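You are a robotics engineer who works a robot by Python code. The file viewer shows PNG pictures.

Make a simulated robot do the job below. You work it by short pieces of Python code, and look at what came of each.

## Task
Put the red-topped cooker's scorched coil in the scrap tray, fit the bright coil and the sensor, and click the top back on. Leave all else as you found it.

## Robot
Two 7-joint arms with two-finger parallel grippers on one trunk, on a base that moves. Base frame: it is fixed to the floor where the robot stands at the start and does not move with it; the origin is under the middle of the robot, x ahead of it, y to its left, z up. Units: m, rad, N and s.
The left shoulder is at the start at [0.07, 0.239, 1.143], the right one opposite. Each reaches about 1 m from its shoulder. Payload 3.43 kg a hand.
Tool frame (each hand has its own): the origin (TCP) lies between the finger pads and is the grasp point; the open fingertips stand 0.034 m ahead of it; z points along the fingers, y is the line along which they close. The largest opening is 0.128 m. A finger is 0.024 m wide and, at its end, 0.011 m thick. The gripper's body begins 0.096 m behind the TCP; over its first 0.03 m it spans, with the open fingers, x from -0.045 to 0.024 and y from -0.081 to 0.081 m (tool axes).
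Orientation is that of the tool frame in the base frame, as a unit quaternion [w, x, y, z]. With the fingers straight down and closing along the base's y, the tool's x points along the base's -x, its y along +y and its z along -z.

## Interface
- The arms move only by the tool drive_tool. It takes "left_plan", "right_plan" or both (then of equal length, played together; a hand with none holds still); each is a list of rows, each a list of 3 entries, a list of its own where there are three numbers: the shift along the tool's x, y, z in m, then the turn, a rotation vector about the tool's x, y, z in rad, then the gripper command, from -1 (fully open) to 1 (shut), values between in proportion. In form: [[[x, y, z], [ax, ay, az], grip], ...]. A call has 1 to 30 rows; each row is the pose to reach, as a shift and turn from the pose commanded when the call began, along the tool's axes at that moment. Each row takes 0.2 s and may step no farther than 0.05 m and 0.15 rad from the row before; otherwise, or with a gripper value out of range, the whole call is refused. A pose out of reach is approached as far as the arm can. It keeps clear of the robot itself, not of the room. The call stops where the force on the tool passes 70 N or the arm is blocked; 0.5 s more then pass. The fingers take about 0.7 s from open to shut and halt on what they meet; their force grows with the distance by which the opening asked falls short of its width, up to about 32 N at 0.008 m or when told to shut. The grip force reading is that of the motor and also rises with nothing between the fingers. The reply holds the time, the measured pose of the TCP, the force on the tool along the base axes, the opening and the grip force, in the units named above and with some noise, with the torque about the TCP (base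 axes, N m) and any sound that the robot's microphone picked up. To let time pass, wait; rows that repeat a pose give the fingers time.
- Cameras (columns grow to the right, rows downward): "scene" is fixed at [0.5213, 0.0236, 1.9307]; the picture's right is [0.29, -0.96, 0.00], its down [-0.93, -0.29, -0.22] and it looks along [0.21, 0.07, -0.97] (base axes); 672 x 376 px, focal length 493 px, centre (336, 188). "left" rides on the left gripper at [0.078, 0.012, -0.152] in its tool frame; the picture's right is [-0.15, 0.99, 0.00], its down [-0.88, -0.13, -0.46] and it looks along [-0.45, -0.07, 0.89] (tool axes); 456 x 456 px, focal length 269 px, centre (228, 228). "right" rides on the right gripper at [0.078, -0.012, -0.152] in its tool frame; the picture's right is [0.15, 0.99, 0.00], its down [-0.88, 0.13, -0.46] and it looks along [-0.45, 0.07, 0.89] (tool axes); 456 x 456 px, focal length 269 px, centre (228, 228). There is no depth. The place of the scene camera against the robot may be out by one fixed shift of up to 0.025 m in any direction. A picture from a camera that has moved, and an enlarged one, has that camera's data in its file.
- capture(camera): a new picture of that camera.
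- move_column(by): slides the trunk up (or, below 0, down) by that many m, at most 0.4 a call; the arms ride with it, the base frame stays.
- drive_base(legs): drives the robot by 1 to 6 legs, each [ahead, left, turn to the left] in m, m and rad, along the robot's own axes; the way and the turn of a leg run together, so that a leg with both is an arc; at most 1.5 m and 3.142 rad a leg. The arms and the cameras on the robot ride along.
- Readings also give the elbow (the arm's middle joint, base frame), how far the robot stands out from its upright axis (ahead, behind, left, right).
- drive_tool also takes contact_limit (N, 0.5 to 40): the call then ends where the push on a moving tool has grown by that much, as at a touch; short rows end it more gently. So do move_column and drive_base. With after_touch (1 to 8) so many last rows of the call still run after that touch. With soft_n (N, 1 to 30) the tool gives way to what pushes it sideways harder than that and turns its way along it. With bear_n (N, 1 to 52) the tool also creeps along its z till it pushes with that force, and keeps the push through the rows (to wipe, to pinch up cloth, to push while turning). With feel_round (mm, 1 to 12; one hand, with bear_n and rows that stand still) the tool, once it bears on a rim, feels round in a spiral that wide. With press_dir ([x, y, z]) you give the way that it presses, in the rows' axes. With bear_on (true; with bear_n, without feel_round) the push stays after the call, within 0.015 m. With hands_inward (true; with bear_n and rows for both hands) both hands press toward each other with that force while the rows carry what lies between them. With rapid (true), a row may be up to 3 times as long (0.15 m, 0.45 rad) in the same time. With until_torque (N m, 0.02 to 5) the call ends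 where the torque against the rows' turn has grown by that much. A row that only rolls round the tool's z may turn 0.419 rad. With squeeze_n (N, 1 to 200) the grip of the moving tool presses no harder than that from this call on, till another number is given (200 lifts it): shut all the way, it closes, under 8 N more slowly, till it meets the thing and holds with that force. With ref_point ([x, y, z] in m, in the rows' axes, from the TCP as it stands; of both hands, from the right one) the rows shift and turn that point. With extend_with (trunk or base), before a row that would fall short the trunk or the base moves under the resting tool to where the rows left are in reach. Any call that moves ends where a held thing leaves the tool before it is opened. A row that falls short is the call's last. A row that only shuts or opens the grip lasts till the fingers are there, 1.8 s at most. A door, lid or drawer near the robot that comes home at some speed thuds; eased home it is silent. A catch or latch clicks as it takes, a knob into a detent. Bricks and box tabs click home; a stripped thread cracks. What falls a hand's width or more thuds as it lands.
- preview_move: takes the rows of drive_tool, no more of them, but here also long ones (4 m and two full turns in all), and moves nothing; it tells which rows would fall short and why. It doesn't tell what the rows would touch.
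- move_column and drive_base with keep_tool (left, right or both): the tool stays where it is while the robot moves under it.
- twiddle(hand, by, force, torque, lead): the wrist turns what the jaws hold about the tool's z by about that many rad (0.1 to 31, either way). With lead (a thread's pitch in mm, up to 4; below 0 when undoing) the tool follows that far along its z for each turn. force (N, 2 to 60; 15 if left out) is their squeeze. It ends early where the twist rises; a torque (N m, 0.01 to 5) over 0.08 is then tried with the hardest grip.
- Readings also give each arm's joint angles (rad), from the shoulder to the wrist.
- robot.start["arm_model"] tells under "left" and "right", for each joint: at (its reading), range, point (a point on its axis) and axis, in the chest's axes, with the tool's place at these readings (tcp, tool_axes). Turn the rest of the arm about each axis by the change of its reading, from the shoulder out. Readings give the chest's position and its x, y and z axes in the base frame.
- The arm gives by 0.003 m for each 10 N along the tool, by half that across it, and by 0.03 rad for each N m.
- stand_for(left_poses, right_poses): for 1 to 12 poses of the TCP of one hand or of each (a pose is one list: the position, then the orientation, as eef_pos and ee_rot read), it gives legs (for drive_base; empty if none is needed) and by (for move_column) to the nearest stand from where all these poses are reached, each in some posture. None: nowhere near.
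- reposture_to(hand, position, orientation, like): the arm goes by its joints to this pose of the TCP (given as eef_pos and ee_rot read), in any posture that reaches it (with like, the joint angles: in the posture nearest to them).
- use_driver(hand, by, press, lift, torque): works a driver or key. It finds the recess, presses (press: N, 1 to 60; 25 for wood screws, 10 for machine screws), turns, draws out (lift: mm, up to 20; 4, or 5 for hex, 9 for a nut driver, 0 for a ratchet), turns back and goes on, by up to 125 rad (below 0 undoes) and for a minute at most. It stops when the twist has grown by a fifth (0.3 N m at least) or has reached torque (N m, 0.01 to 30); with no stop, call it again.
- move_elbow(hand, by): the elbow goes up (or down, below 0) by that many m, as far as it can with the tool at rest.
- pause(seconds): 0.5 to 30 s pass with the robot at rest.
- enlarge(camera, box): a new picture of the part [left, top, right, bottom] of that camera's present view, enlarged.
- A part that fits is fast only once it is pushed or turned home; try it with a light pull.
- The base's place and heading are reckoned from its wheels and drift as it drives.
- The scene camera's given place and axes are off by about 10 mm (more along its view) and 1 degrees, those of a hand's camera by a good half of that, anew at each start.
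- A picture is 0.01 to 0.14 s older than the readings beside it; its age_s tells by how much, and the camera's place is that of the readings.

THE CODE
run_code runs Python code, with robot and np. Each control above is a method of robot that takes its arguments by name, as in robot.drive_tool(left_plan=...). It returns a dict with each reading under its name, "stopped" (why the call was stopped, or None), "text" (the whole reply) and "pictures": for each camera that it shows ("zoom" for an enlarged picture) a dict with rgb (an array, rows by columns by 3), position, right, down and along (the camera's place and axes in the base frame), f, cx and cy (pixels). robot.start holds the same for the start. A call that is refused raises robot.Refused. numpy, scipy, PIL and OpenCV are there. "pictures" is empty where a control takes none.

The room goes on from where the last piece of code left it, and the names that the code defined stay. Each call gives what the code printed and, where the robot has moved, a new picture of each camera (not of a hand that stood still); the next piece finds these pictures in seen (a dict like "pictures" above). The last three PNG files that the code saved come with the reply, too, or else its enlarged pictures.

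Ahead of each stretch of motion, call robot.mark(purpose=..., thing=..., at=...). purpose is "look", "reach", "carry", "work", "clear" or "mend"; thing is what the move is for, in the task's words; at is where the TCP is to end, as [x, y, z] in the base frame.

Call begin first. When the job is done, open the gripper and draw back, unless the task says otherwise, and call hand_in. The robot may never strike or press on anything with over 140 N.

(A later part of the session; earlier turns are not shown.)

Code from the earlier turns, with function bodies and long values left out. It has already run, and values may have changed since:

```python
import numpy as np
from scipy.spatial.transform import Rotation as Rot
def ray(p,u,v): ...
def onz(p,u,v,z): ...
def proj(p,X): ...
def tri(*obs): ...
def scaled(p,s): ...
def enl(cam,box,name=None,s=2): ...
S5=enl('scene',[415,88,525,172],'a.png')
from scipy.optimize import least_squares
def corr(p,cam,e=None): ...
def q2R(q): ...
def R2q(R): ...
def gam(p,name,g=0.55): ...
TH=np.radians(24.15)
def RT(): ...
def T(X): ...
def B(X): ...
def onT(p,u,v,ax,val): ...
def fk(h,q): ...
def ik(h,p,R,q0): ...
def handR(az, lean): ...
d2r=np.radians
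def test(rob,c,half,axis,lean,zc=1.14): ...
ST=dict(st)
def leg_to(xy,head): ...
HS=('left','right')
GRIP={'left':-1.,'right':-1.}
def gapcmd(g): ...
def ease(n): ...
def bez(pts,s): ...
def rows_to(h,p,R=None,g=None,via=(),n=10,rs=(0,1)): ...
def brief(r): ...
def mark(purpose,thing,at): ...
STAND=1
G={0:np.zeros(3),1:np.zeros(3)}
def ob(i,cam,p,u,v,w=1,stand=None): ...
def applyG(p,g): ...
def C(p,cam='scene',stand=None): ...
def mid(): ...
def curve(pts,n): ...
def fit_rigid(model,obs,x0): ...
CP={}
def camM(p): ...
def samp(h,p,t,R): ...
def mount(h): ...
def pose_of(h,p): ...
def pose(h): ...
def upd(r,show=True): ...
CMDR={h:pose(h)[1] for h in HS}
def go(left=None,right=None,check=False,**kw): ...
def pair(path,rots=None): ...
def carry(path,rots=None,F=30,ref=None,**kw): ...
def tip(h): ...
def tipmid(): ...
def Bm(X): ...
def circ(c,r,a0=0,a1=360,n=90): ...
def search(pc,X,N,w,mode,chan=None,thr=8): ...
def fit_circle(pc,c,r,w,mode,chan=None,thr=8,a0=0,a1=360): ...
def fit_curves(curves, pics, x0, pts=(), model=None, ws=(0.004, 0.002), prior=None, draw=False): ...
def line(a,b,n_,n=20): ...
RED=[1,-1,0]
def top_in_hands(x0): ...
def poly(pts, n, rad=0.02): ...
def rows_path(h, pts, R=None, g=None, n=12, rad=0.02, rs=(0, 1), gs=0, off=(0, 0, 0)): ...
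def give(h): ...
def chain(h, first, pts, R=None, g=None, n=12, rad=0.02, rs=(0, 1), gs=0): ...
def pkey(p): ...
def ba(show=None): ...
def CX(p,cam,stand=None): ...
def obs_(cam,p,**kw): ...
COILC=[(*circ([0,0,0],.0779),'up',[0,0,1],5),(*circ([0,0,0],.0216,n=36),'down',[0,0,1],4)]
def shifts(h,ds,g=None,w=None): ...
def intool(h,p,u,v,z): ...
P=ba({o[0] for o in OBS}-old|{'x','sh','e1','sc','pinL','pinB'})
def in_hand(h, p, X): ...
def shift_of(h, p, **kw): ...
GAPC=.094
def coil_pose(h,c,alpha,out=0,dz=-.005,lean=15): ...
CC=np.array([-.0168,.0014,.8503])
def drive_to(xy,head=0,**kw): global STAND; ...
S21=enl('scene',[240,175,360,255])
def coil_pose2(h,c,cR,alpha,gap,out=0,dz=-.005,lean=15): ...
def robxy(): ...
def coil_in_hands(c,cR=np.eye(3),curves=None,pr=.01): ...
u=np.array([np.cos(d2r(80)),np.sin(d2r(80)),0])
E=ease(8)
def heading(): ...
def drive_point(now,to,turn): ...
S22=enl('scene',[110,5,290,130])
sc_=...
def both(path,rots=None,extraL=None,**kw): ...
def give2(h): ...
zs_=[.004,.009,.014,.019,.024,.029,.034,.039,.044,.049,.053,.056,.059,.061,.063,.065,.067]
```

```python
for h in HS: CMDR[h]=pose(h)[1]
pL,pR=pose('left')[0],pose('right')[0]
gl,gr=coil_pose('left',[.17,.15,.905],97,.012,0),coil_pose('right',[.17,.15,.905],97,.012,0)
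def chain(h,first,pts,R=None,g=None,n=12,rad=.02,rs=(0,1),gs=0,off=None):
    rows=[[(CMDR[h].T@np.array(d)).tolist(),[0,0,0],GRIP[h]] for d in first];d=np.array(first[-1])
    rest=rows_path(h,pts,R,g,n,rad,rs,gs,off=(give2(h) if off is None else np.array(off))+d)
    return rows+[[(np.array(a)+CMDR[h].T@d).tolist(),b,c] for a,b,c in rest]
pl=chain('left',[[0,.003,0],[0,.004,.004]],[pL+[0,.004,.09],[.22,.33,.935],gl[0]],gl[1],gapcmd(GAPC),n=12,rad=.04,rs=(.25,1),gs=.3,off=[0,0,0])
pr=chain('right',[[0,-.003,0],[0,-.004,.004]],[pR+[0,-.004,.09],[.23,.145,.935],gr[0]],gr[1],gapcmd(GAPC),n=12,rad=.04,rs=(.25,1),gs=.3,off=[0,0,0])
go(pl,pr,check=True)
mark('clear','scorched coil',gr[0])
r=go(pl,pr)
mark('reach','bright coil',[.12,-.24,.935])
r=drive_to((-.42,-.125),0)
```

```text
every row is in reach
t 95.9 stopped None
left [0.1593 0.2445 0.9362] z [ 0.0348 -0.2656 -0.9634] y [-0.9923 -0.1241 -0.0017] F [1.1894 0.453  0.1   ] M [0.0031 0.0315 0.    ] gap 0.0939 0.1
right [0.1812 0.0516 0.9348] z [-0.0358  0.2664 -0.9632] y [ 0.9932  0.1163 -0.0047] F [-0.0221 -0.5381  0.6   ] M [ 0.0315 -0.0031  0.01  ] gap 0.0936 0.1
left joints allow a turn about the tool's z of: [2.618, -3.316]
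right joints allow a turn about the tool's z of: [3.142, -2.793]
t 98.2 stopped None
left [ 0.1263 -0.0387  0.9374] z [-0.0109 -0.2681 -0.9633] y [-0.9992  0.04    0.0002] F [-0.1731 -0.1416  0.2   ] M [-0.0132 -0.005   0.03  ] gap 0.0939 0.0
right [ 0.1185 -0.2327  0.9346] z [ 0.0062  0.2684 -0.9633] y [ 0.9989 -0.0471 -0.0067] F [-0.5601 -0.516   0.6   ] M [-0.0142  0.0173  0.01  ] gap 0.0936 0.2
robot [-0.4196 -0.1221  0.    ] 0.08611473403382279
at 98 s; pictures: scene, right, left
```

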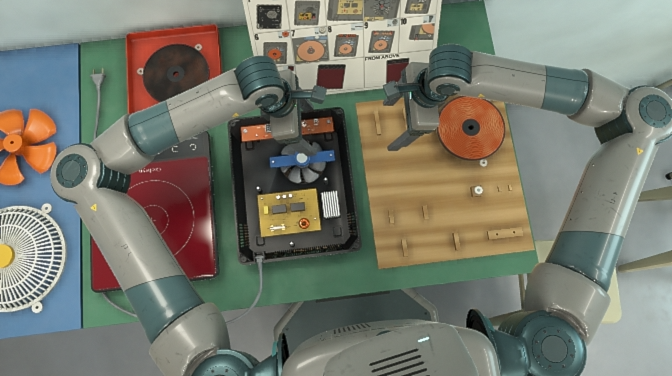

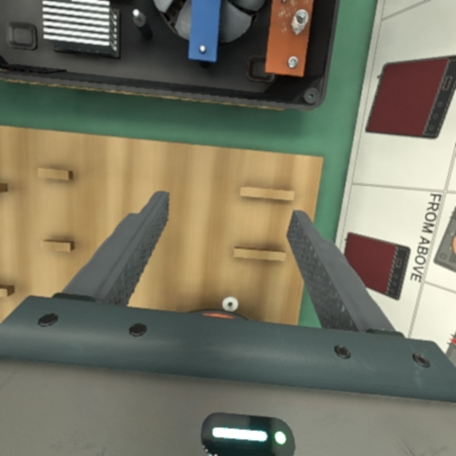

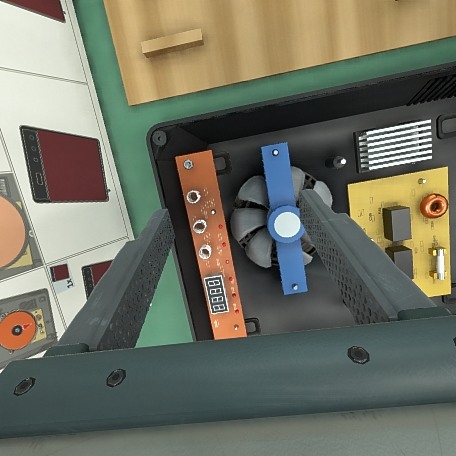

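```python
def fix_drift(**cams):
    def f(g):
        r=[]
        for h,pts in cams.items():
            pc=applyG(corr(CP[h],h),g)
            for k,uv in pts.items(): r+=list(proj(pc,P[k])-uv)
        return r
    s=least_squares(f,G[STAND],x_scale=.001,loss='soft_l1');dg=s.x[2]-G[STAND][2];G[STAND]=s.x
    for h in HS: CMDR[h]=Rot.from_euler('z',dg).as_matrix()@CMDR[h]
    print('drift',s.x,np.round(s.fun,1))
fix_drift(left=dict(bFR=(159.5,138),scR=(188.5,164),brL=(295.5,287),bf=(129,105)),right=dict(bFR=(310.5,96),scR=(293,62),bf=(323,156),e1=(230,303)))
L14=enl('left',[300,120,380,200]);gam(L14,'c.png',.6)
NEWC=[(*circ([0,0,0],.0779),'down',RED,10),(*circ([0,0,0],.0216,n=36),'up',RED,10)]
NC,_=fit_curves(NEWC,[('scene',S5)],[.1203,-.4307,.8295,0,0,0],prior=[.01,.01,.001,.01,.01,.001],ws=(.003,.002))
gl,gr=coil_pose('left',NC,88,.012,.02),coil_pose('right',NC,88,.012,.02)
pl=rows_path('left',[gl[0]+[0,.02,.045],gl[0]],gl[1],n=12,rad=.05);pr=rows_path('right',[gr[0]+[0,.01,.045],gr[0]],gr[1],n=12,rad=.05)
pv=robot.preview_move(left_plan=pl,right_plan=pr)['text'];print(pv)
if 'every row' in pv:
    mark('reach','bright coil',gr[0])
    r=go(pl,pr)
    cs=coil_in_hands(NC,curves=NEWC)
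    print(ST['left_joint angles'],ST['right_joint angles'])
```

```text
drift [ 0.0057 -0.0021 -0.0031] [ 0.3  0.6 -0.8 -0.2 -0.2  0.6 -0.2  0.2 -0.  -1.6 -1.1  0.6 -0.8  1.1
  0.5  0.6]
fit [ 0.1206 -0.4312  0.8286  0.0044  0.008  -0.    ] sd [0.0004 0.0005 0.0014 0.0058 0.0063 0.001 ] [(126, 0.08)]
every row is in reach
t 101.7 stopped None
left [ 0.1263 -0.3335  0.8782] z [-0.0117 -0.2601 -0.9655] y [-0.9992  0.039   0.0016] F [-0.2737  0.1227 -0.2   ] M [0.0082 0.0182 0.02  ] gap 0.0939 0.0
right [ 0.1149 -0.5312  0.8765] z [ 0.0098  0.2582 -0.966 ] y [ 0.9993 -0.0381 -0.    ] F [0.1542 0.5884 0.1   ] M [-0.0091  0.0041  0.01  ] gap 0.0936 0.1
left joints allow a turn about the tool's z of: [2.793, -3.142]
right joints allow a turn about the tool's z of: [3.84, -1.92]
fit [ 0.1209 -0.4293  0.8296 -0.     -0.      0.    ] sd [0.0001 0.0003 0.0008 0.001  0.001  0.001 ] [(36, 0.18)]
fit [ 0.1208 -0.4295  0.8284 -0.0004 -0.0005 -0.    ] sd [0.0001 0.0001 0.0002 0.0061 0.0049 0.001 ] [(104, 0.22)]
left tips r,z [(0.0908, 0.0197), (0.089, 0.0199)]
fit [ 0.1191 -0.4315  0.828  -0.     -0.     -0.    ] sd [0.0002 0.0003 0.0008 0.001  0.001  0.001 ] [(36, 0.09)]
fit [ 0.119  -0.4319  0.8292 -0.0057 -0.0014  0.    ] sd [0.0001 0.0001 0.0002 0.0068 0.005  0.001 ] [(105, 0.21)]
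right tips r,z [(0.0929, 0.0169), (0.0927, 0.0168)]
[1.41, -0.045, -1.45, 1.487, -1.717, 1.417, -0.099] [1.393, 1.246, -1.438, 1.874, -1.433, 1.391, -0.925]
at 102 s; pictures: scene, right, left, c.png, a.png, b.png
```

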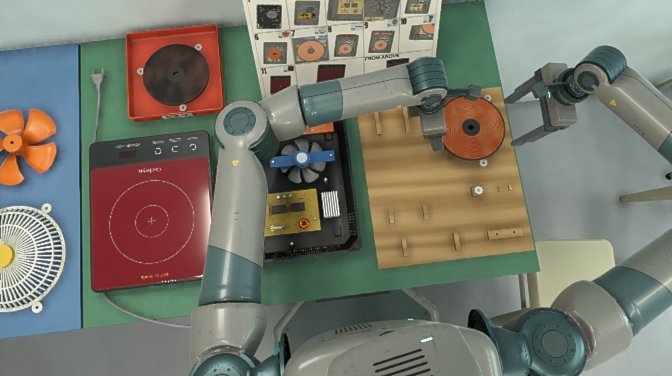

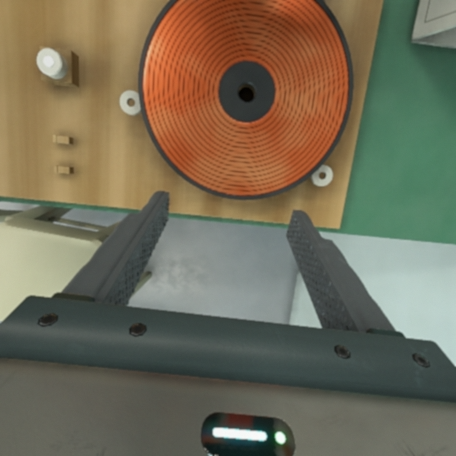

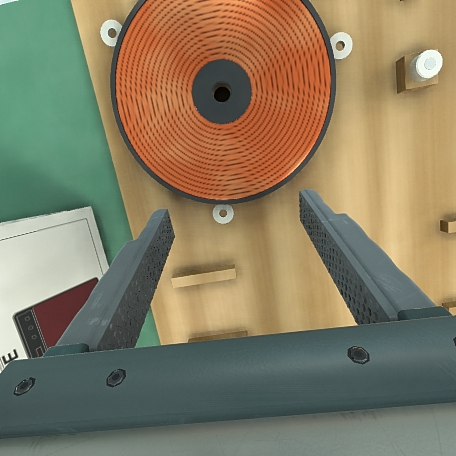

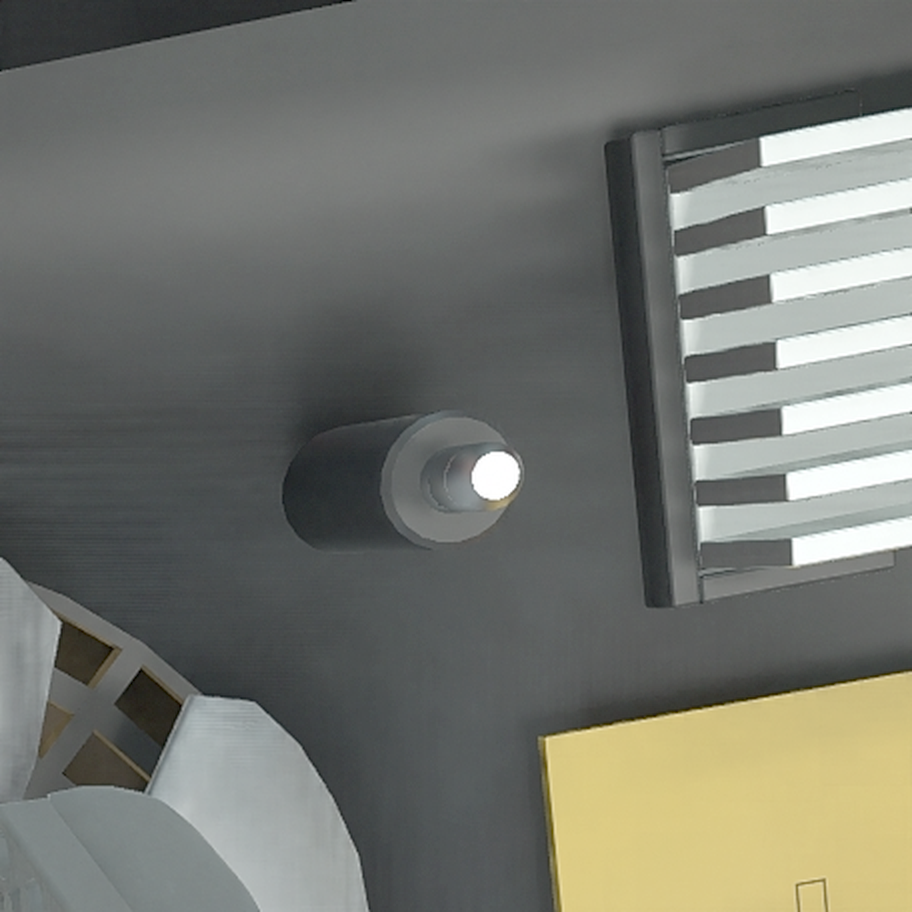

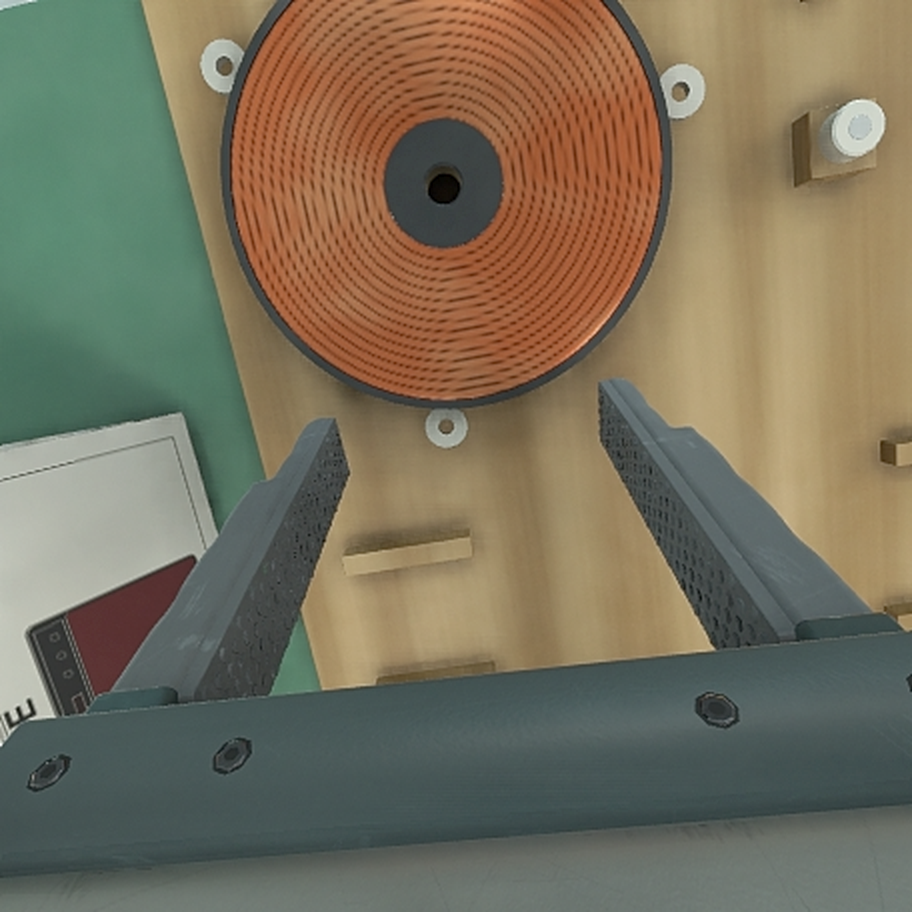

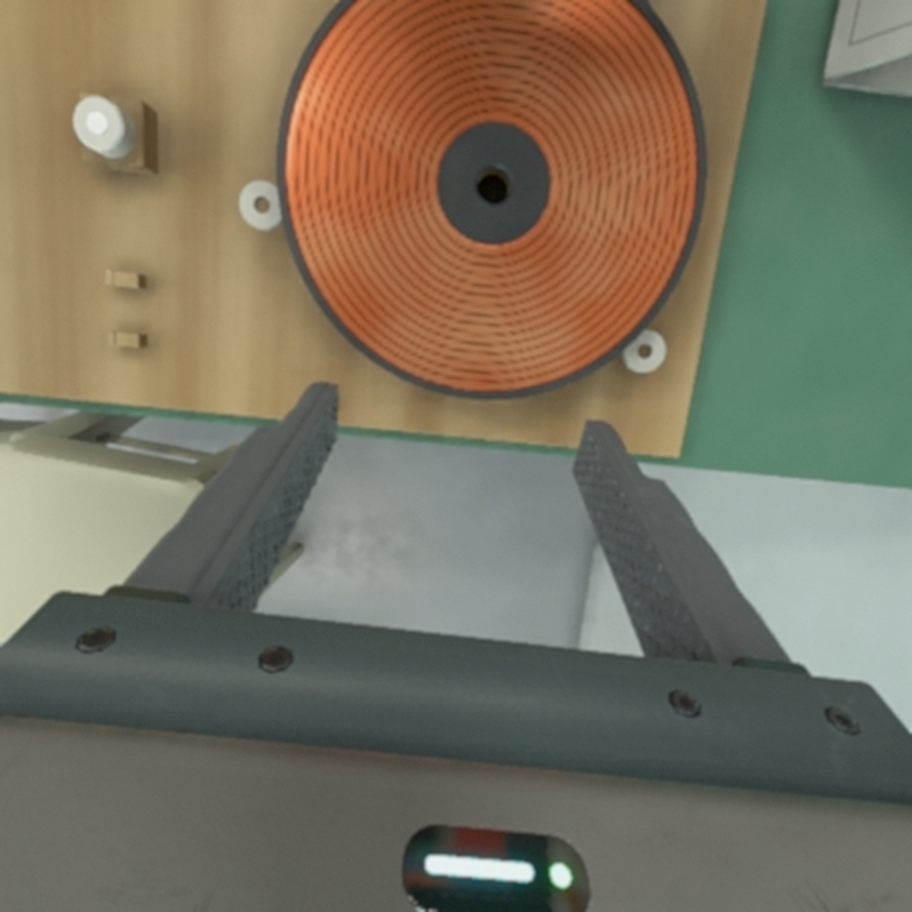

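```python
RAD=np.sqrt(.0805**2-.047**2)
gl,gr=coil_pose('left',cs['left'][0],88,.003,-.005),coil_pose('right',cs['right'][0],88,.002,-.0045)
mark('reach','bright coil',gr[0])
r=go(rows_path('left',[gl[0]+[0,.001,.012],gl[0]],gl[1],n=5),rows_path('right',[gr[0]+[0,-.001,.012],gr[0]],gr[1],n=5))
r=carry([[0,0,0]]*5,F=30)
cs=coil_in_hands(NC,curves=NEWC)
```

```text
t 103.2 stopped None
left [ 0.1221 -0.3392  0.8546] z [-0.0071 -0.2565 -0.9665] y [-0.9994  0.0338 -0.0017] F [-0.5192 -0.4247 -0.1   ] M [-0.0041 -0.0091 -0.02  ] gap 0.0939 0.1
right [ 0.1183 -0.5165  0.8548] z [ 0.0079  0.2605 -0.9654] y [ 0.9995 -0.0303 -0.    ] F [ 0.2737 -0.1227 -0.1   ] M [ 0.0091 -0.0041  0.    ] gap 0.0936 0.0
left joints allow a turn about the tool's z of: [2.793, -3.316]
right joints allow a turn about the tool's z of: [3.84, -2.094]
t 104.3 stopped None
left [ 0.1243 -0.3449  0.855 ] z [-0.0094 -0.2254 -0.9742] y [-0.9994  0.0354  0.0015] F [-0.668  28.5742  4.5   ] M [ 0.7709  0.0818 -0.26  ] gap 0.095 3.5
right [ 0.1161 -0.5115  0.8568] z [ 0.0069  0.2295 -0.9733] y [ 0.9994 -0.0342 -0.0009] F [ -0.666 -26.661   2.2  ] M [-0.7838  0.0117  0.09  ] gap 0.0948 3.1
left joints allow a turn about the tool's z of: [2.793, -3.316]
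right joints allow a turn about the tool's z of: [3.84, -2.094]
fit [ 0.1219 -0.4276  0.8307 -0.     -0.      0.    ] sd [0.0001 0.0002 0.0007 0.001  0.001  0.001 ] [(36, 0.11)]
fit [ 0.122  -0.4277  0.8297 -0.0004 -0.0001  0.    ] sd [0.0001 0.0001 0.0002 0.0054 0.0044 0.001 ] [(103, 0.24)]
left tips r,z [(0.0796, -0.0054), (0.0804, -0.0052)]
fit [ 0.119 -0.43   0.829  0.    -0.     0.   ] sd [0.0001 0.0002 0.0007 0.001  0.001  0.001 ] [(36, 0.08)]
fit [ 0.1189 -0.4303  0.8303 -0.0055 -0.0001 -0.    ] sd [0.0001 0.0001 0.0002 0.0055 0.0045 0.001 ] [(108, 0.21)]
right tips r,z [(0.0787, -0.0043), (0.0786, -0.0045)]
at 104 s; pictures: scene, right, left, a.png, b.png
```

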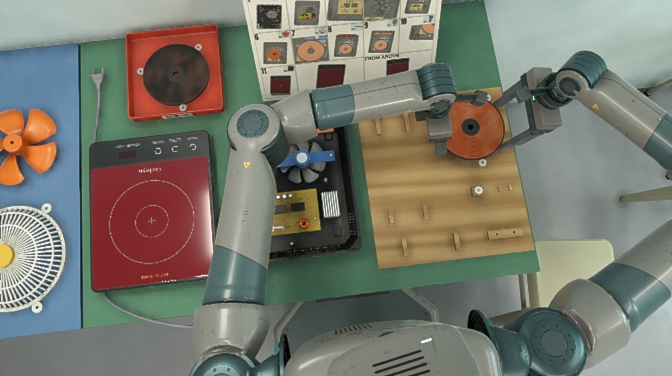

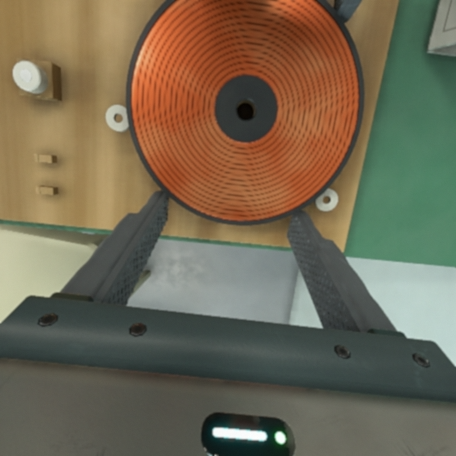

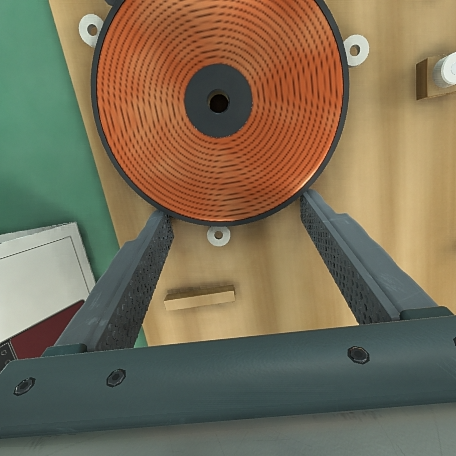

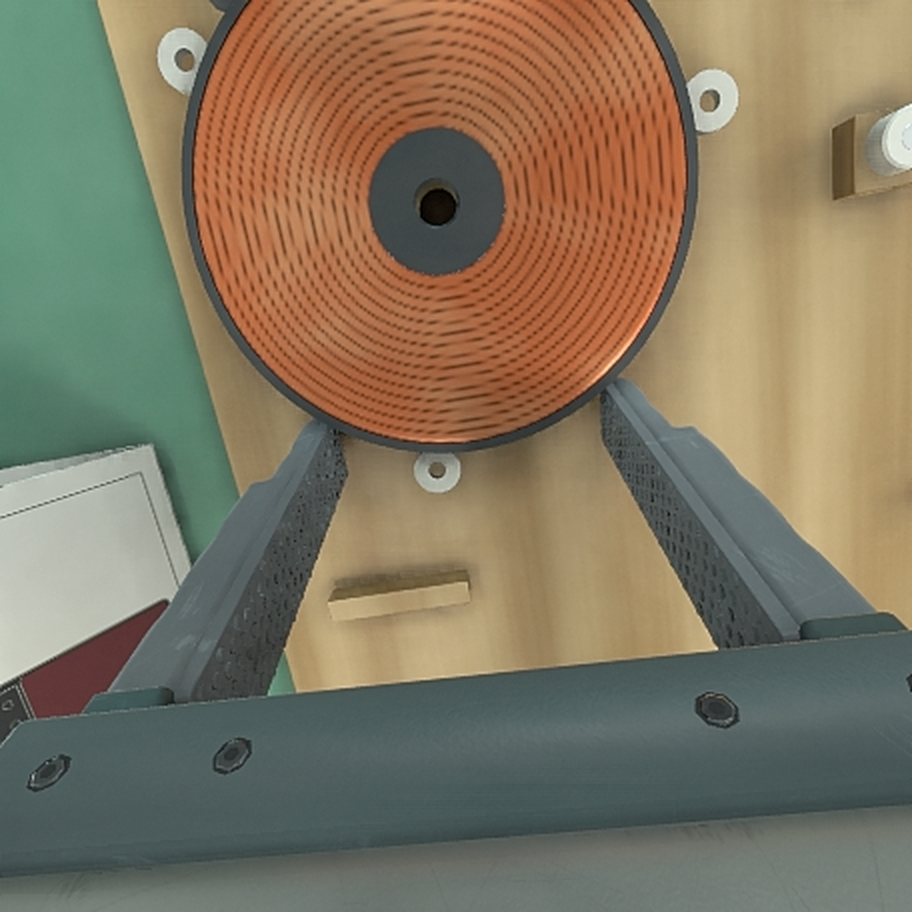

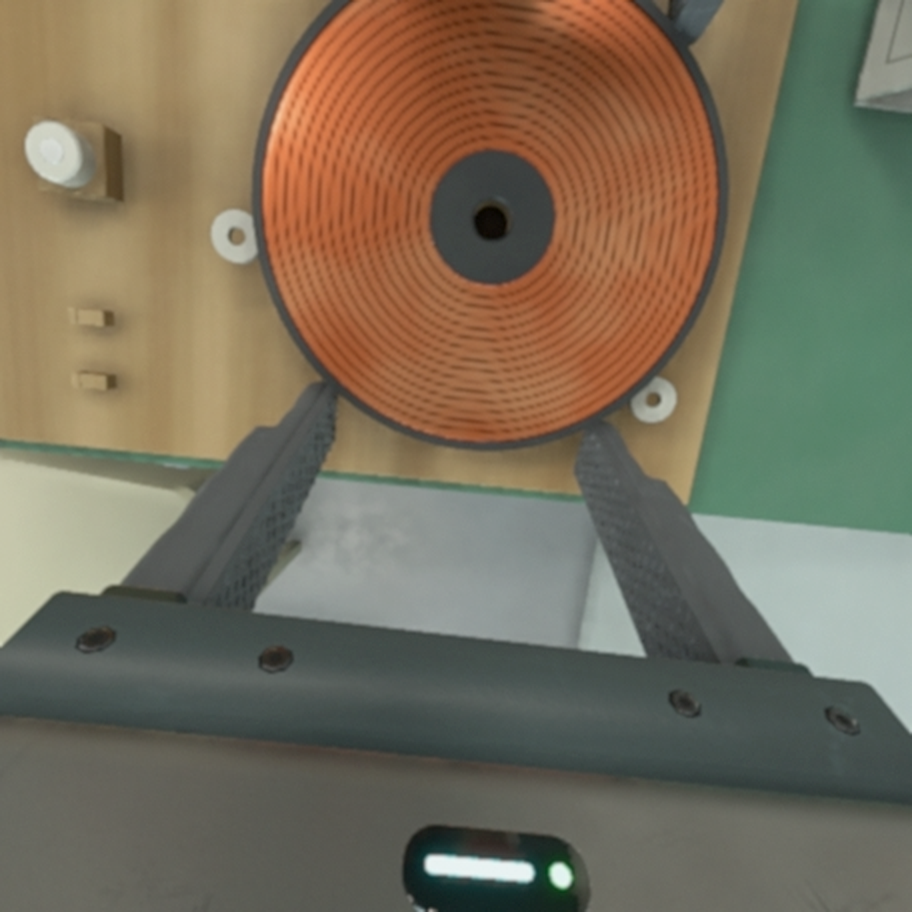

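```python
E=ease(16)
path=[np.array([0,0,.056])*s for s in E];rots=[np.array([0,0,d2r(-20.4)])*float(np.clip((s-.12)/.88,0,1)) for s in E]
both(path,rots,check=True)
mark('carry','bright coil',pose('right')[0]+[-.03,.005,.056])
r=both(path,rots)
cs=coil_in_hands(tipmid()+[0,0,.0045],curves=NEWC)
```

```text
every row is in reach
t 108.0 stopped None
left [ 0.1523 -0.3518  0.9084] z [-0.0867 -0.2046 -0.975 ] y [-0.9258  0.3781  0.0029] F [ 8.3028 27.0726 -1.4   ] M [ 0.8285 -0.3276 -0.33  ] gap 0.0955 4.7
right [ 0.0915 -0.5044  0.9106] z [ 0.0816  0.2045 -0.9755] y [ 0.9254 -0.3789 -0.002 ] F [ -8.7905 -27.1827  -1.2   ] M [-0.8558  0.3399  0.08  ] gap 0.0954 4.6
left joints allow a turn about the tool's z of: [2.269, -3.665]
right joints allow a turn about the tool's z of: [3.316, -2.443]
fit [ 0.1217 -0.4284  0.8843 -0.      0.      0.    ] sd [0.0001 0.0002 0.0007 0.001  0.001  0.001 ] [(36, 0.04)]
fit [ 0.1217 -0.4286  0.8833 -0.0021  0.0037  0.    ] sd [0.0001 0.0001 0.0002 0.0051 0.0048 0.001 ] [(102, 0.23)]
left tips r,z [(0.0797, -0.0054), (0.0806, -0.0053)]
fit [ 0.1221 -0.4296  0.8832 -0.     -0.     -0.    ] sd [0.0002 0.0002 0.0006 0.001  0.001  0.001 ] [(36, 0.04)]
fit [ 0.122  -0.4297  0.8837 -0.0061 -0.0001 -0.    ] sd [0.0001 0.0001 0.0002 0.0057 0.0044 0.001 ] [(107, 0.12)]
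right tips r,z [(0.0786, -0.004), (0.0785, -0.0044)]
at 108 s; pictures: scene, right, left, a.png, b.png
```

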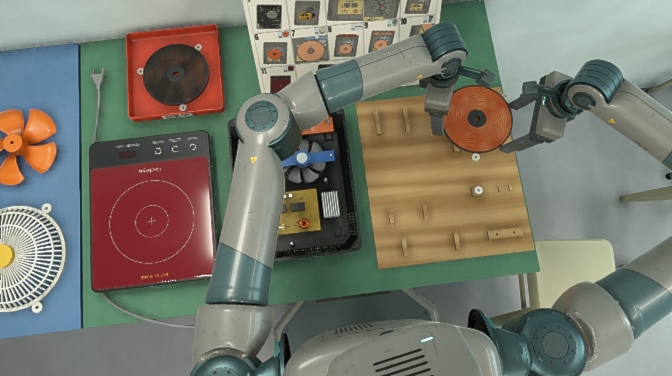

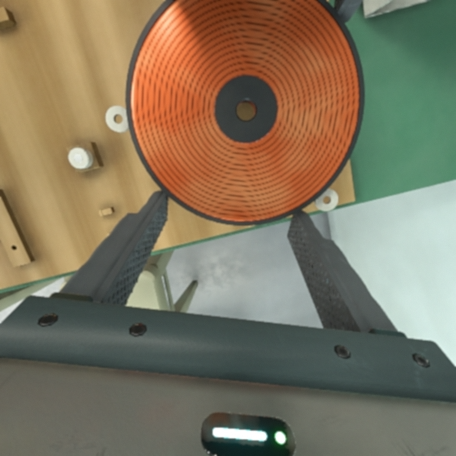

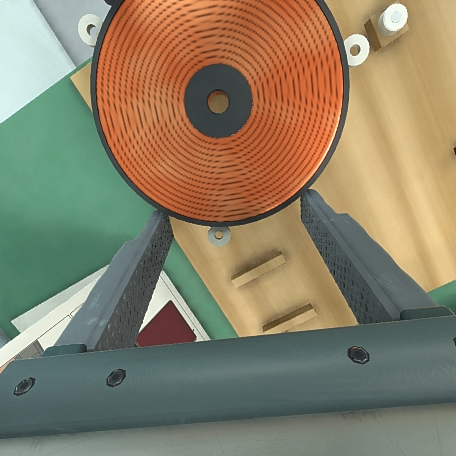

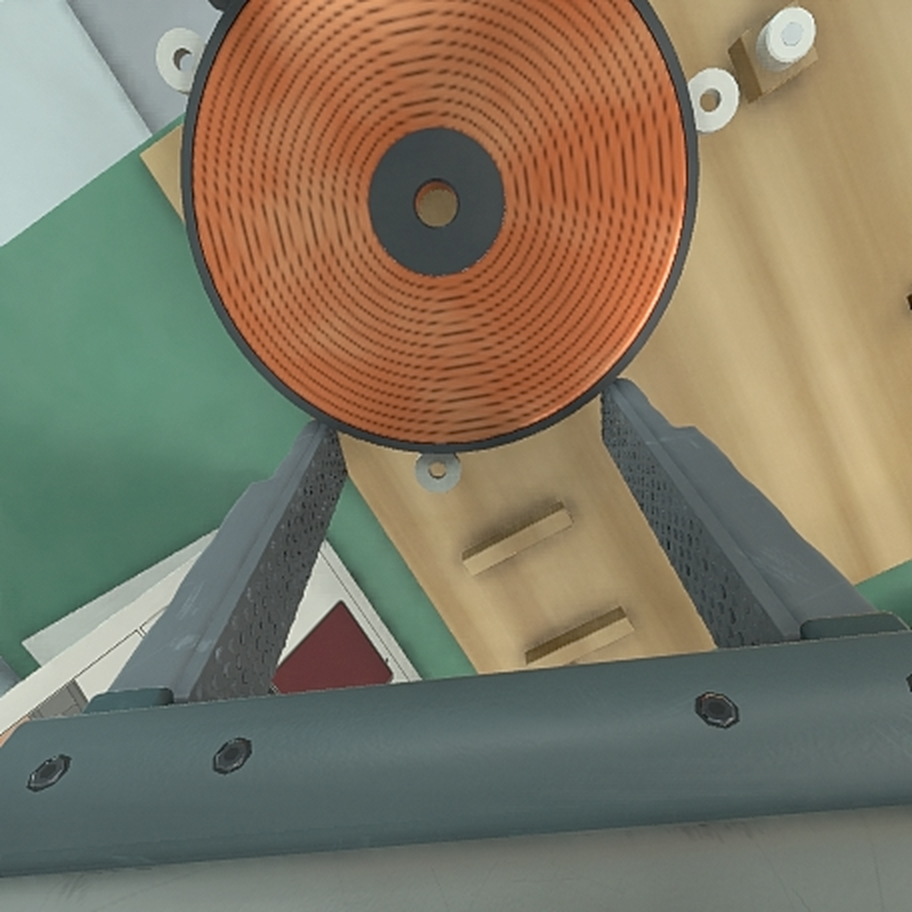

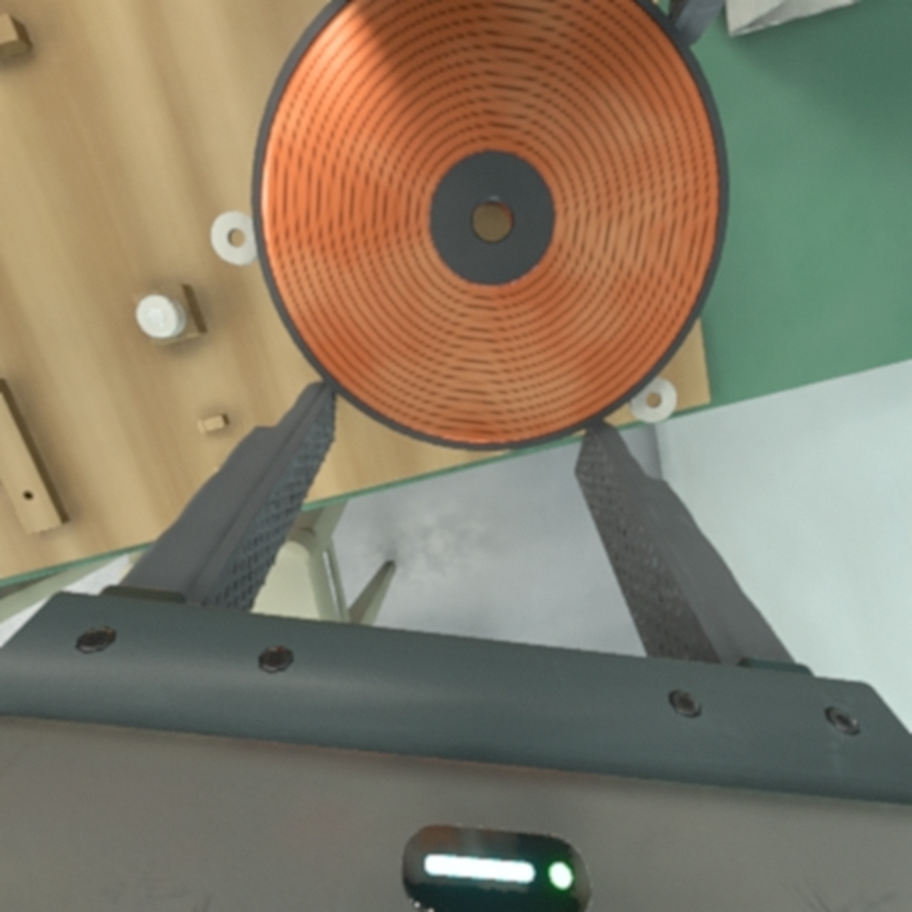

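```python
mark('carry','bright coil',[-.048,-.075,.91])
r=drive_point((cs['left'][0]+cs['right'][0])/2,CC,0)
cs=coil_in_hands(tipmid()+[0,0,.0045],curves=NEWC)
S24=enl('scene',[235,150,355,260]);gam(S24,'c.png',.8)
```

```text
t 111.2 stopped None
left [0.0126 0.0807 0.9092] z [-0.0816 -0.2023 -0.9759] y [-0.9266  0.376  -0.0005] F [ 9.8037 26.5092 -1.6   ] M [ 0.8439 -0.2688 -0.26  ] gap 0.0955 4.8
right [-0.0493 -0.0725  0.9108] z [ 0.084   0.2024 -0.9757] y [ 0.9263 -0.3768  0.0016] F [ -9.4419 -27.6577  -1.1   ] M [-0.8776  0.2181  0.1   ] gap 0.0954 5.0
robot [-0.5677  0.3093  0.    ] 0.14341051354690515
fit [-0.0175  0.0044  0.8846 -0.      0.      0.    ] sd [0.0001 0.0002 0.0007 0.001  0.001  0.001 ] [(36, 0.09)]
fit [-0.0176  0.0042  0.8838 -0.0098  0.0031 -0.    ] sd [0.0001 0.0001 0.0002 0.0055 0.0048 0.001 ] [(101, 0.25)]
left tips r,z [(0.0796, -0.0047), (0.0805, -0.0047)]
fit [-0.0199 -0.0003  0.8899  0.      0.     -0.    ] sd [0.0003 0.0002 0.0012 0.001  0.001  0.001 ] [(35, 0.91)]
fit [-0.0188  0.0011  0.8834  0.0259 -0.0016 -0.    ] sd [0.0002 0.0002 0.0002 0.0096 0.0063 0.001 ] [(97, 0.3)]
right tips r,z [(0.0782, -0.0022), (0.0777, -0.0013)]
at 111 s; pictures: scene, right, left, a.png, b.png, c.png
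```

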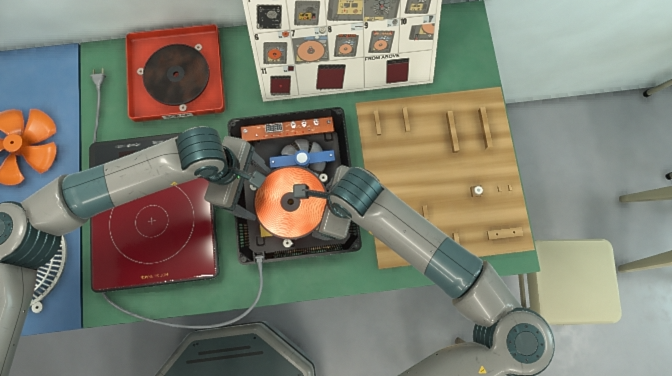

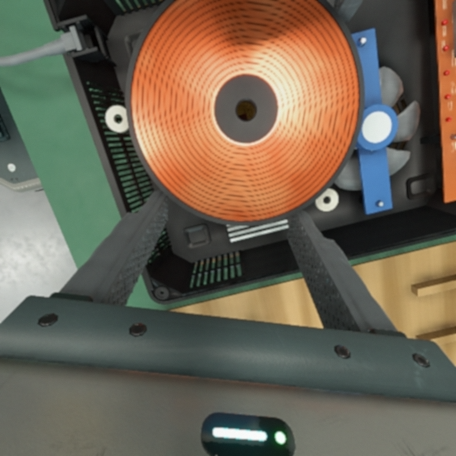

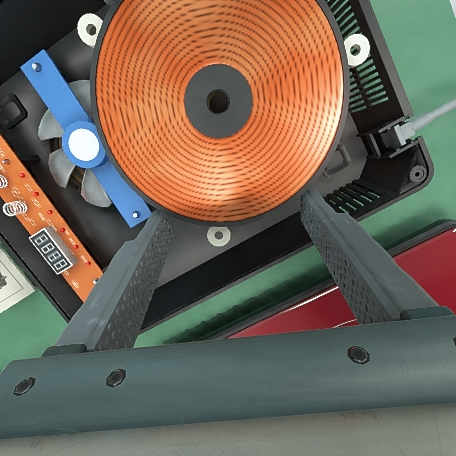

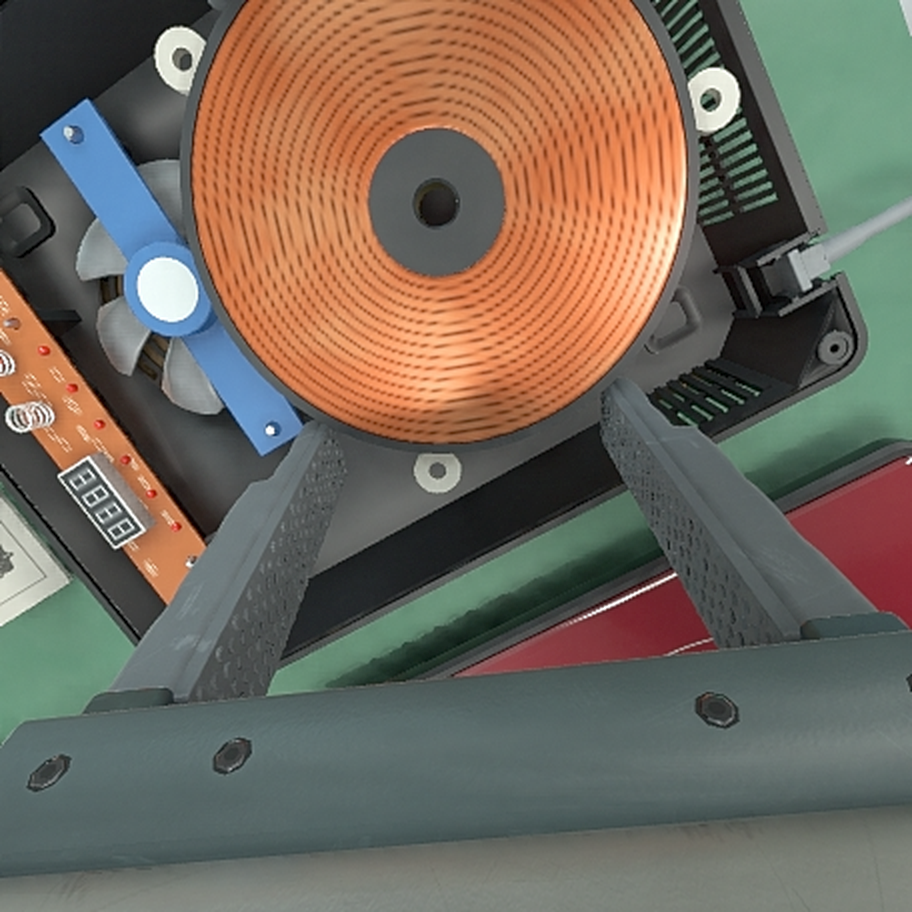

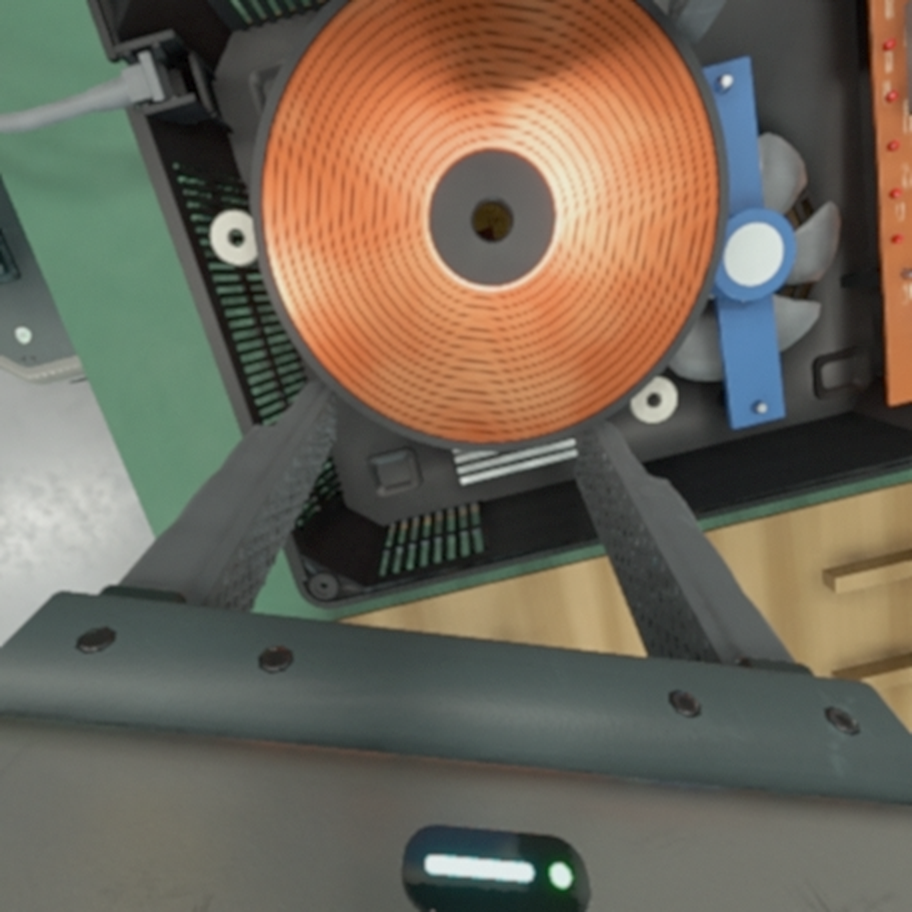

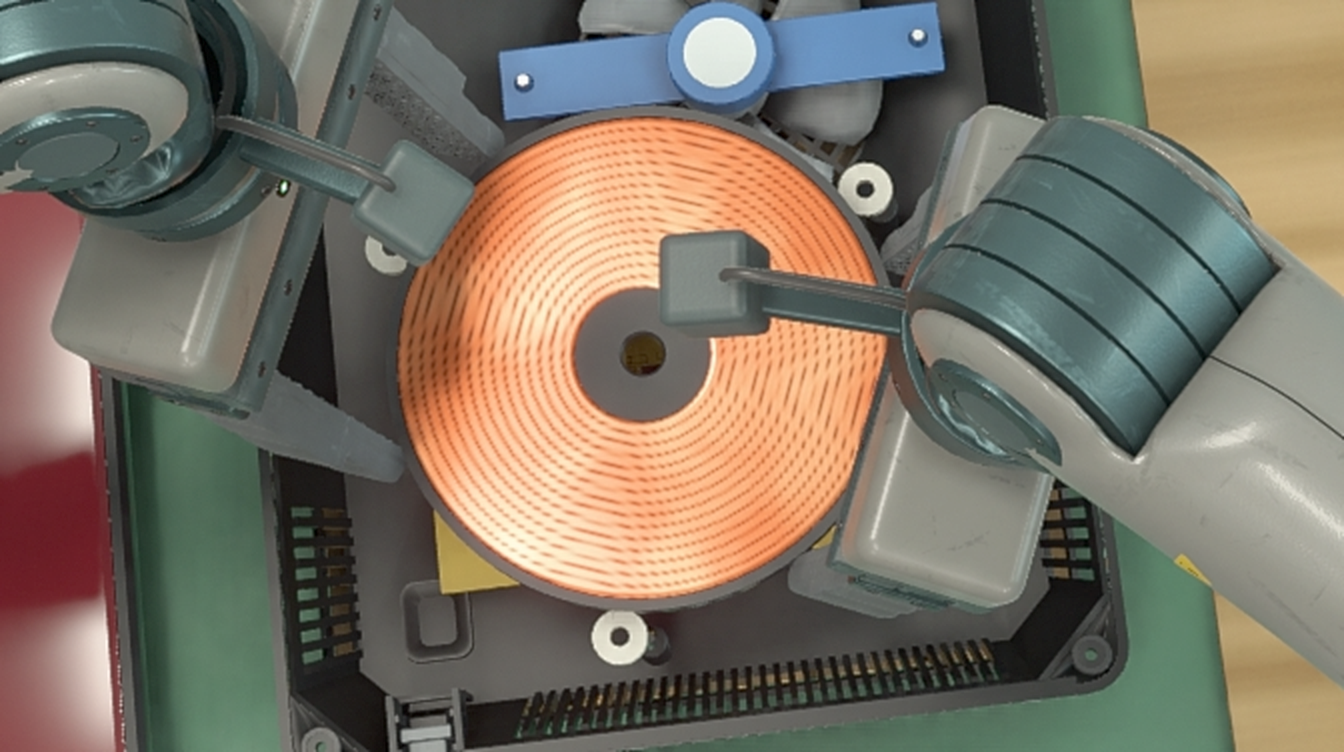

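```python
NEWC=[(*circ([0,0,0],.0779),'down',[1,0,0],20),(*circ([0,0,0],.0216,n=36),'up',[1,0,0],20)]
PINS={k:onT(C(S21),*uv,2,.8506) for k,uv in dict(L=(280,124),R=(911,39.5),B=(591.5,642)).items()};print(PINS)
def rigid2(A,Bt,c):
    A=np.array(A)[:,:2];Bt=np.array(Bt)[:,:2];c=np.array(c)[:2]
    f=lambda x:((A-c)@Rot.from_euler('z',x[2]).as_matrix()[:2,:2].T+c+x[:2]-Bt).ravel()
    s=least_squares(f,np.zeros(3),x_scale=.001);print('move',s.x,'res mm',np.round(s.fun*1000,1));return s.x
def ears(p,cam,z,guess):
    pc=C(p,cam);o={}
    for k,uv in guess.items():
        c=onT(pc,*uv,2,z);x,n,e=fit_circle(pc,c,.0032,.0015,'up',None,20);o[k]=np.array([x[0],x[1],z]);print(k,c,x,n,round(e,5))
    return o
EA=ears(S24,'scene',.8785,dict(L=(387,248),R=(866,189),B=(619,636)))
m=rigid2([EA[k] for k in'LRB'],[PINS[k] for k in'LRB'],onT(C(S24),642.5,353,2,.8835))
fix_drift(left=dict(bNL=(417,174),brL=(135.5,215)),right=dict(bNR=(161,293),brL=(363,40.5),hs=(288.5,229)))
print(tipmid())
```

```text
{'L': array([0.0269, 0.0781, 0.8506]), 'R': array([ 0.03  , -0.0742,  0.8506]), 'B': array([-0.1051,  0.0163,  0.8506])}
L [0.0259 0.085  0.8785] [0.0261 0.0835 0.0031] 26 6e-05
R [ 0.0273 -0.0698  0.8785] [ 0.0273 -0.0695  0.0029] 90 6e-05
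B [-0.1067  0.0232  0.8785] [-0.107  0.023  0.003] 90 5e-05
move [ 0.0018 -0.0056  0.012 ] res mm [ 0.1  0.3  0.1 -0.3 -0.2 -0. ]
drift [0.0031 0.0014 0.003 ] [ 0.7 -0.9 -0.8 -2.4 -0.3 -0.9  0.8 -0.2  0.1 -3.1]
[-0.0192  0.0081  0.8792]
at 111 s; pictures: none, as the robot has not moved
```

```python
E=ease(6)
mark('carry','bright coil',pose('right')[0]+[m[0],m[1],-.019])
r=both([np.array([m[0],m[1],0])*min(1,s*1.5)+[0,0,-.019*s] for s in E],[np.array([0,0,m[2]])*min(1,s*1.5) for s in E])
cs=coil_in_hands(tipmid()+[0,0,.0045],curves=NEWC)
S24=enl('scene',[235,170,355,255]);gam(S24,'c.png',.8)
zc=(cs['left'][0][2]+cs['right'][0][2])/2
EA=ears(S24,'scene',zc-.005,{k:proj(C(S24),B([*PINS[k][:2],zc-.005])) for k in'LRB'})
m=rigid2([EA[k] for k in'LRB'],[PINS[k] for k in'LRB'],CC)
```

```text
t 112.8 stopped None
left [0.0122 0.0802 0.8908] z [-0.0825 -0.2037 -0.9756] y [-0.9312  0.3645  0.0026] F [ 8.9919 26.654  -1.4   ] M [ 0.8247 -0.2383 -0.34  ] gap 0.0955 4.8
right [-0.047  -0.0742  0.8924] z [ 0.0785  0.205  -0.9756] y [ 0.9304 -0.3666 -0.0022] F [ -8.7087 -27.0002  -1.3   ] M [-0.8653  0.2455  0.2   ] gap 0.0955 4.9
left joints allow a turn about the tool's z of: [2.269, -3.665]
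right joints allow a turn about the tool's z of: [3.316, -2.443]
fit [-0.0171  0.0037  0.8666 -0.     -0.      0.    ] sd [0.0001 0.0002 0.0007 0.001  0.001  0.001 ] [(36, 0.26)]
fit [-0.0172  0.0031  0.8641 -0.0014  0.0038 -0.    ] sd [0.0001 0.0001 0.0002 0.0054 0.0053 0.001 ] [(103, 0.24)]
left tips r,z [(0.0797, -0.0039), (0.0806, -0.004)]
fit [-0.0176  0.0008  0.8679  0.     -0.      0.    ] sd [0.0002 0.0002 0.0008 0.001  0.001  0.001 ] [(36, 0.14)]
fit [-0.0173  0.0011  0.8652 -0.0009 -0.0021  0.    ] sd [0.0001 0.0001 0.0002 0.0059 0.0049 0.001 ] [(107, 0.31)]
right tips r,z [(0.0789, -0.0034), (0.0788, -0.0038)]
L [0.0269 0.0781 0.8597] [0.0274 0.0778 0.0031] 54 4e-05
R [ 0.03   -0.0742  0.8597] [ 0.0292 -0.0753  0.0031] 82 4e-05
B [-0.1051  0.0163  0.8597] [-0.1056  0.0163  0.0031] 90 4e-05
move [0.0003 0.0004 0.0065] res mm [ 0.3  0.4 -0.  -0.3 -0.3 -0.1]
at 113 s; pictures: scene, right, left, a.png, b.png, c.png
```

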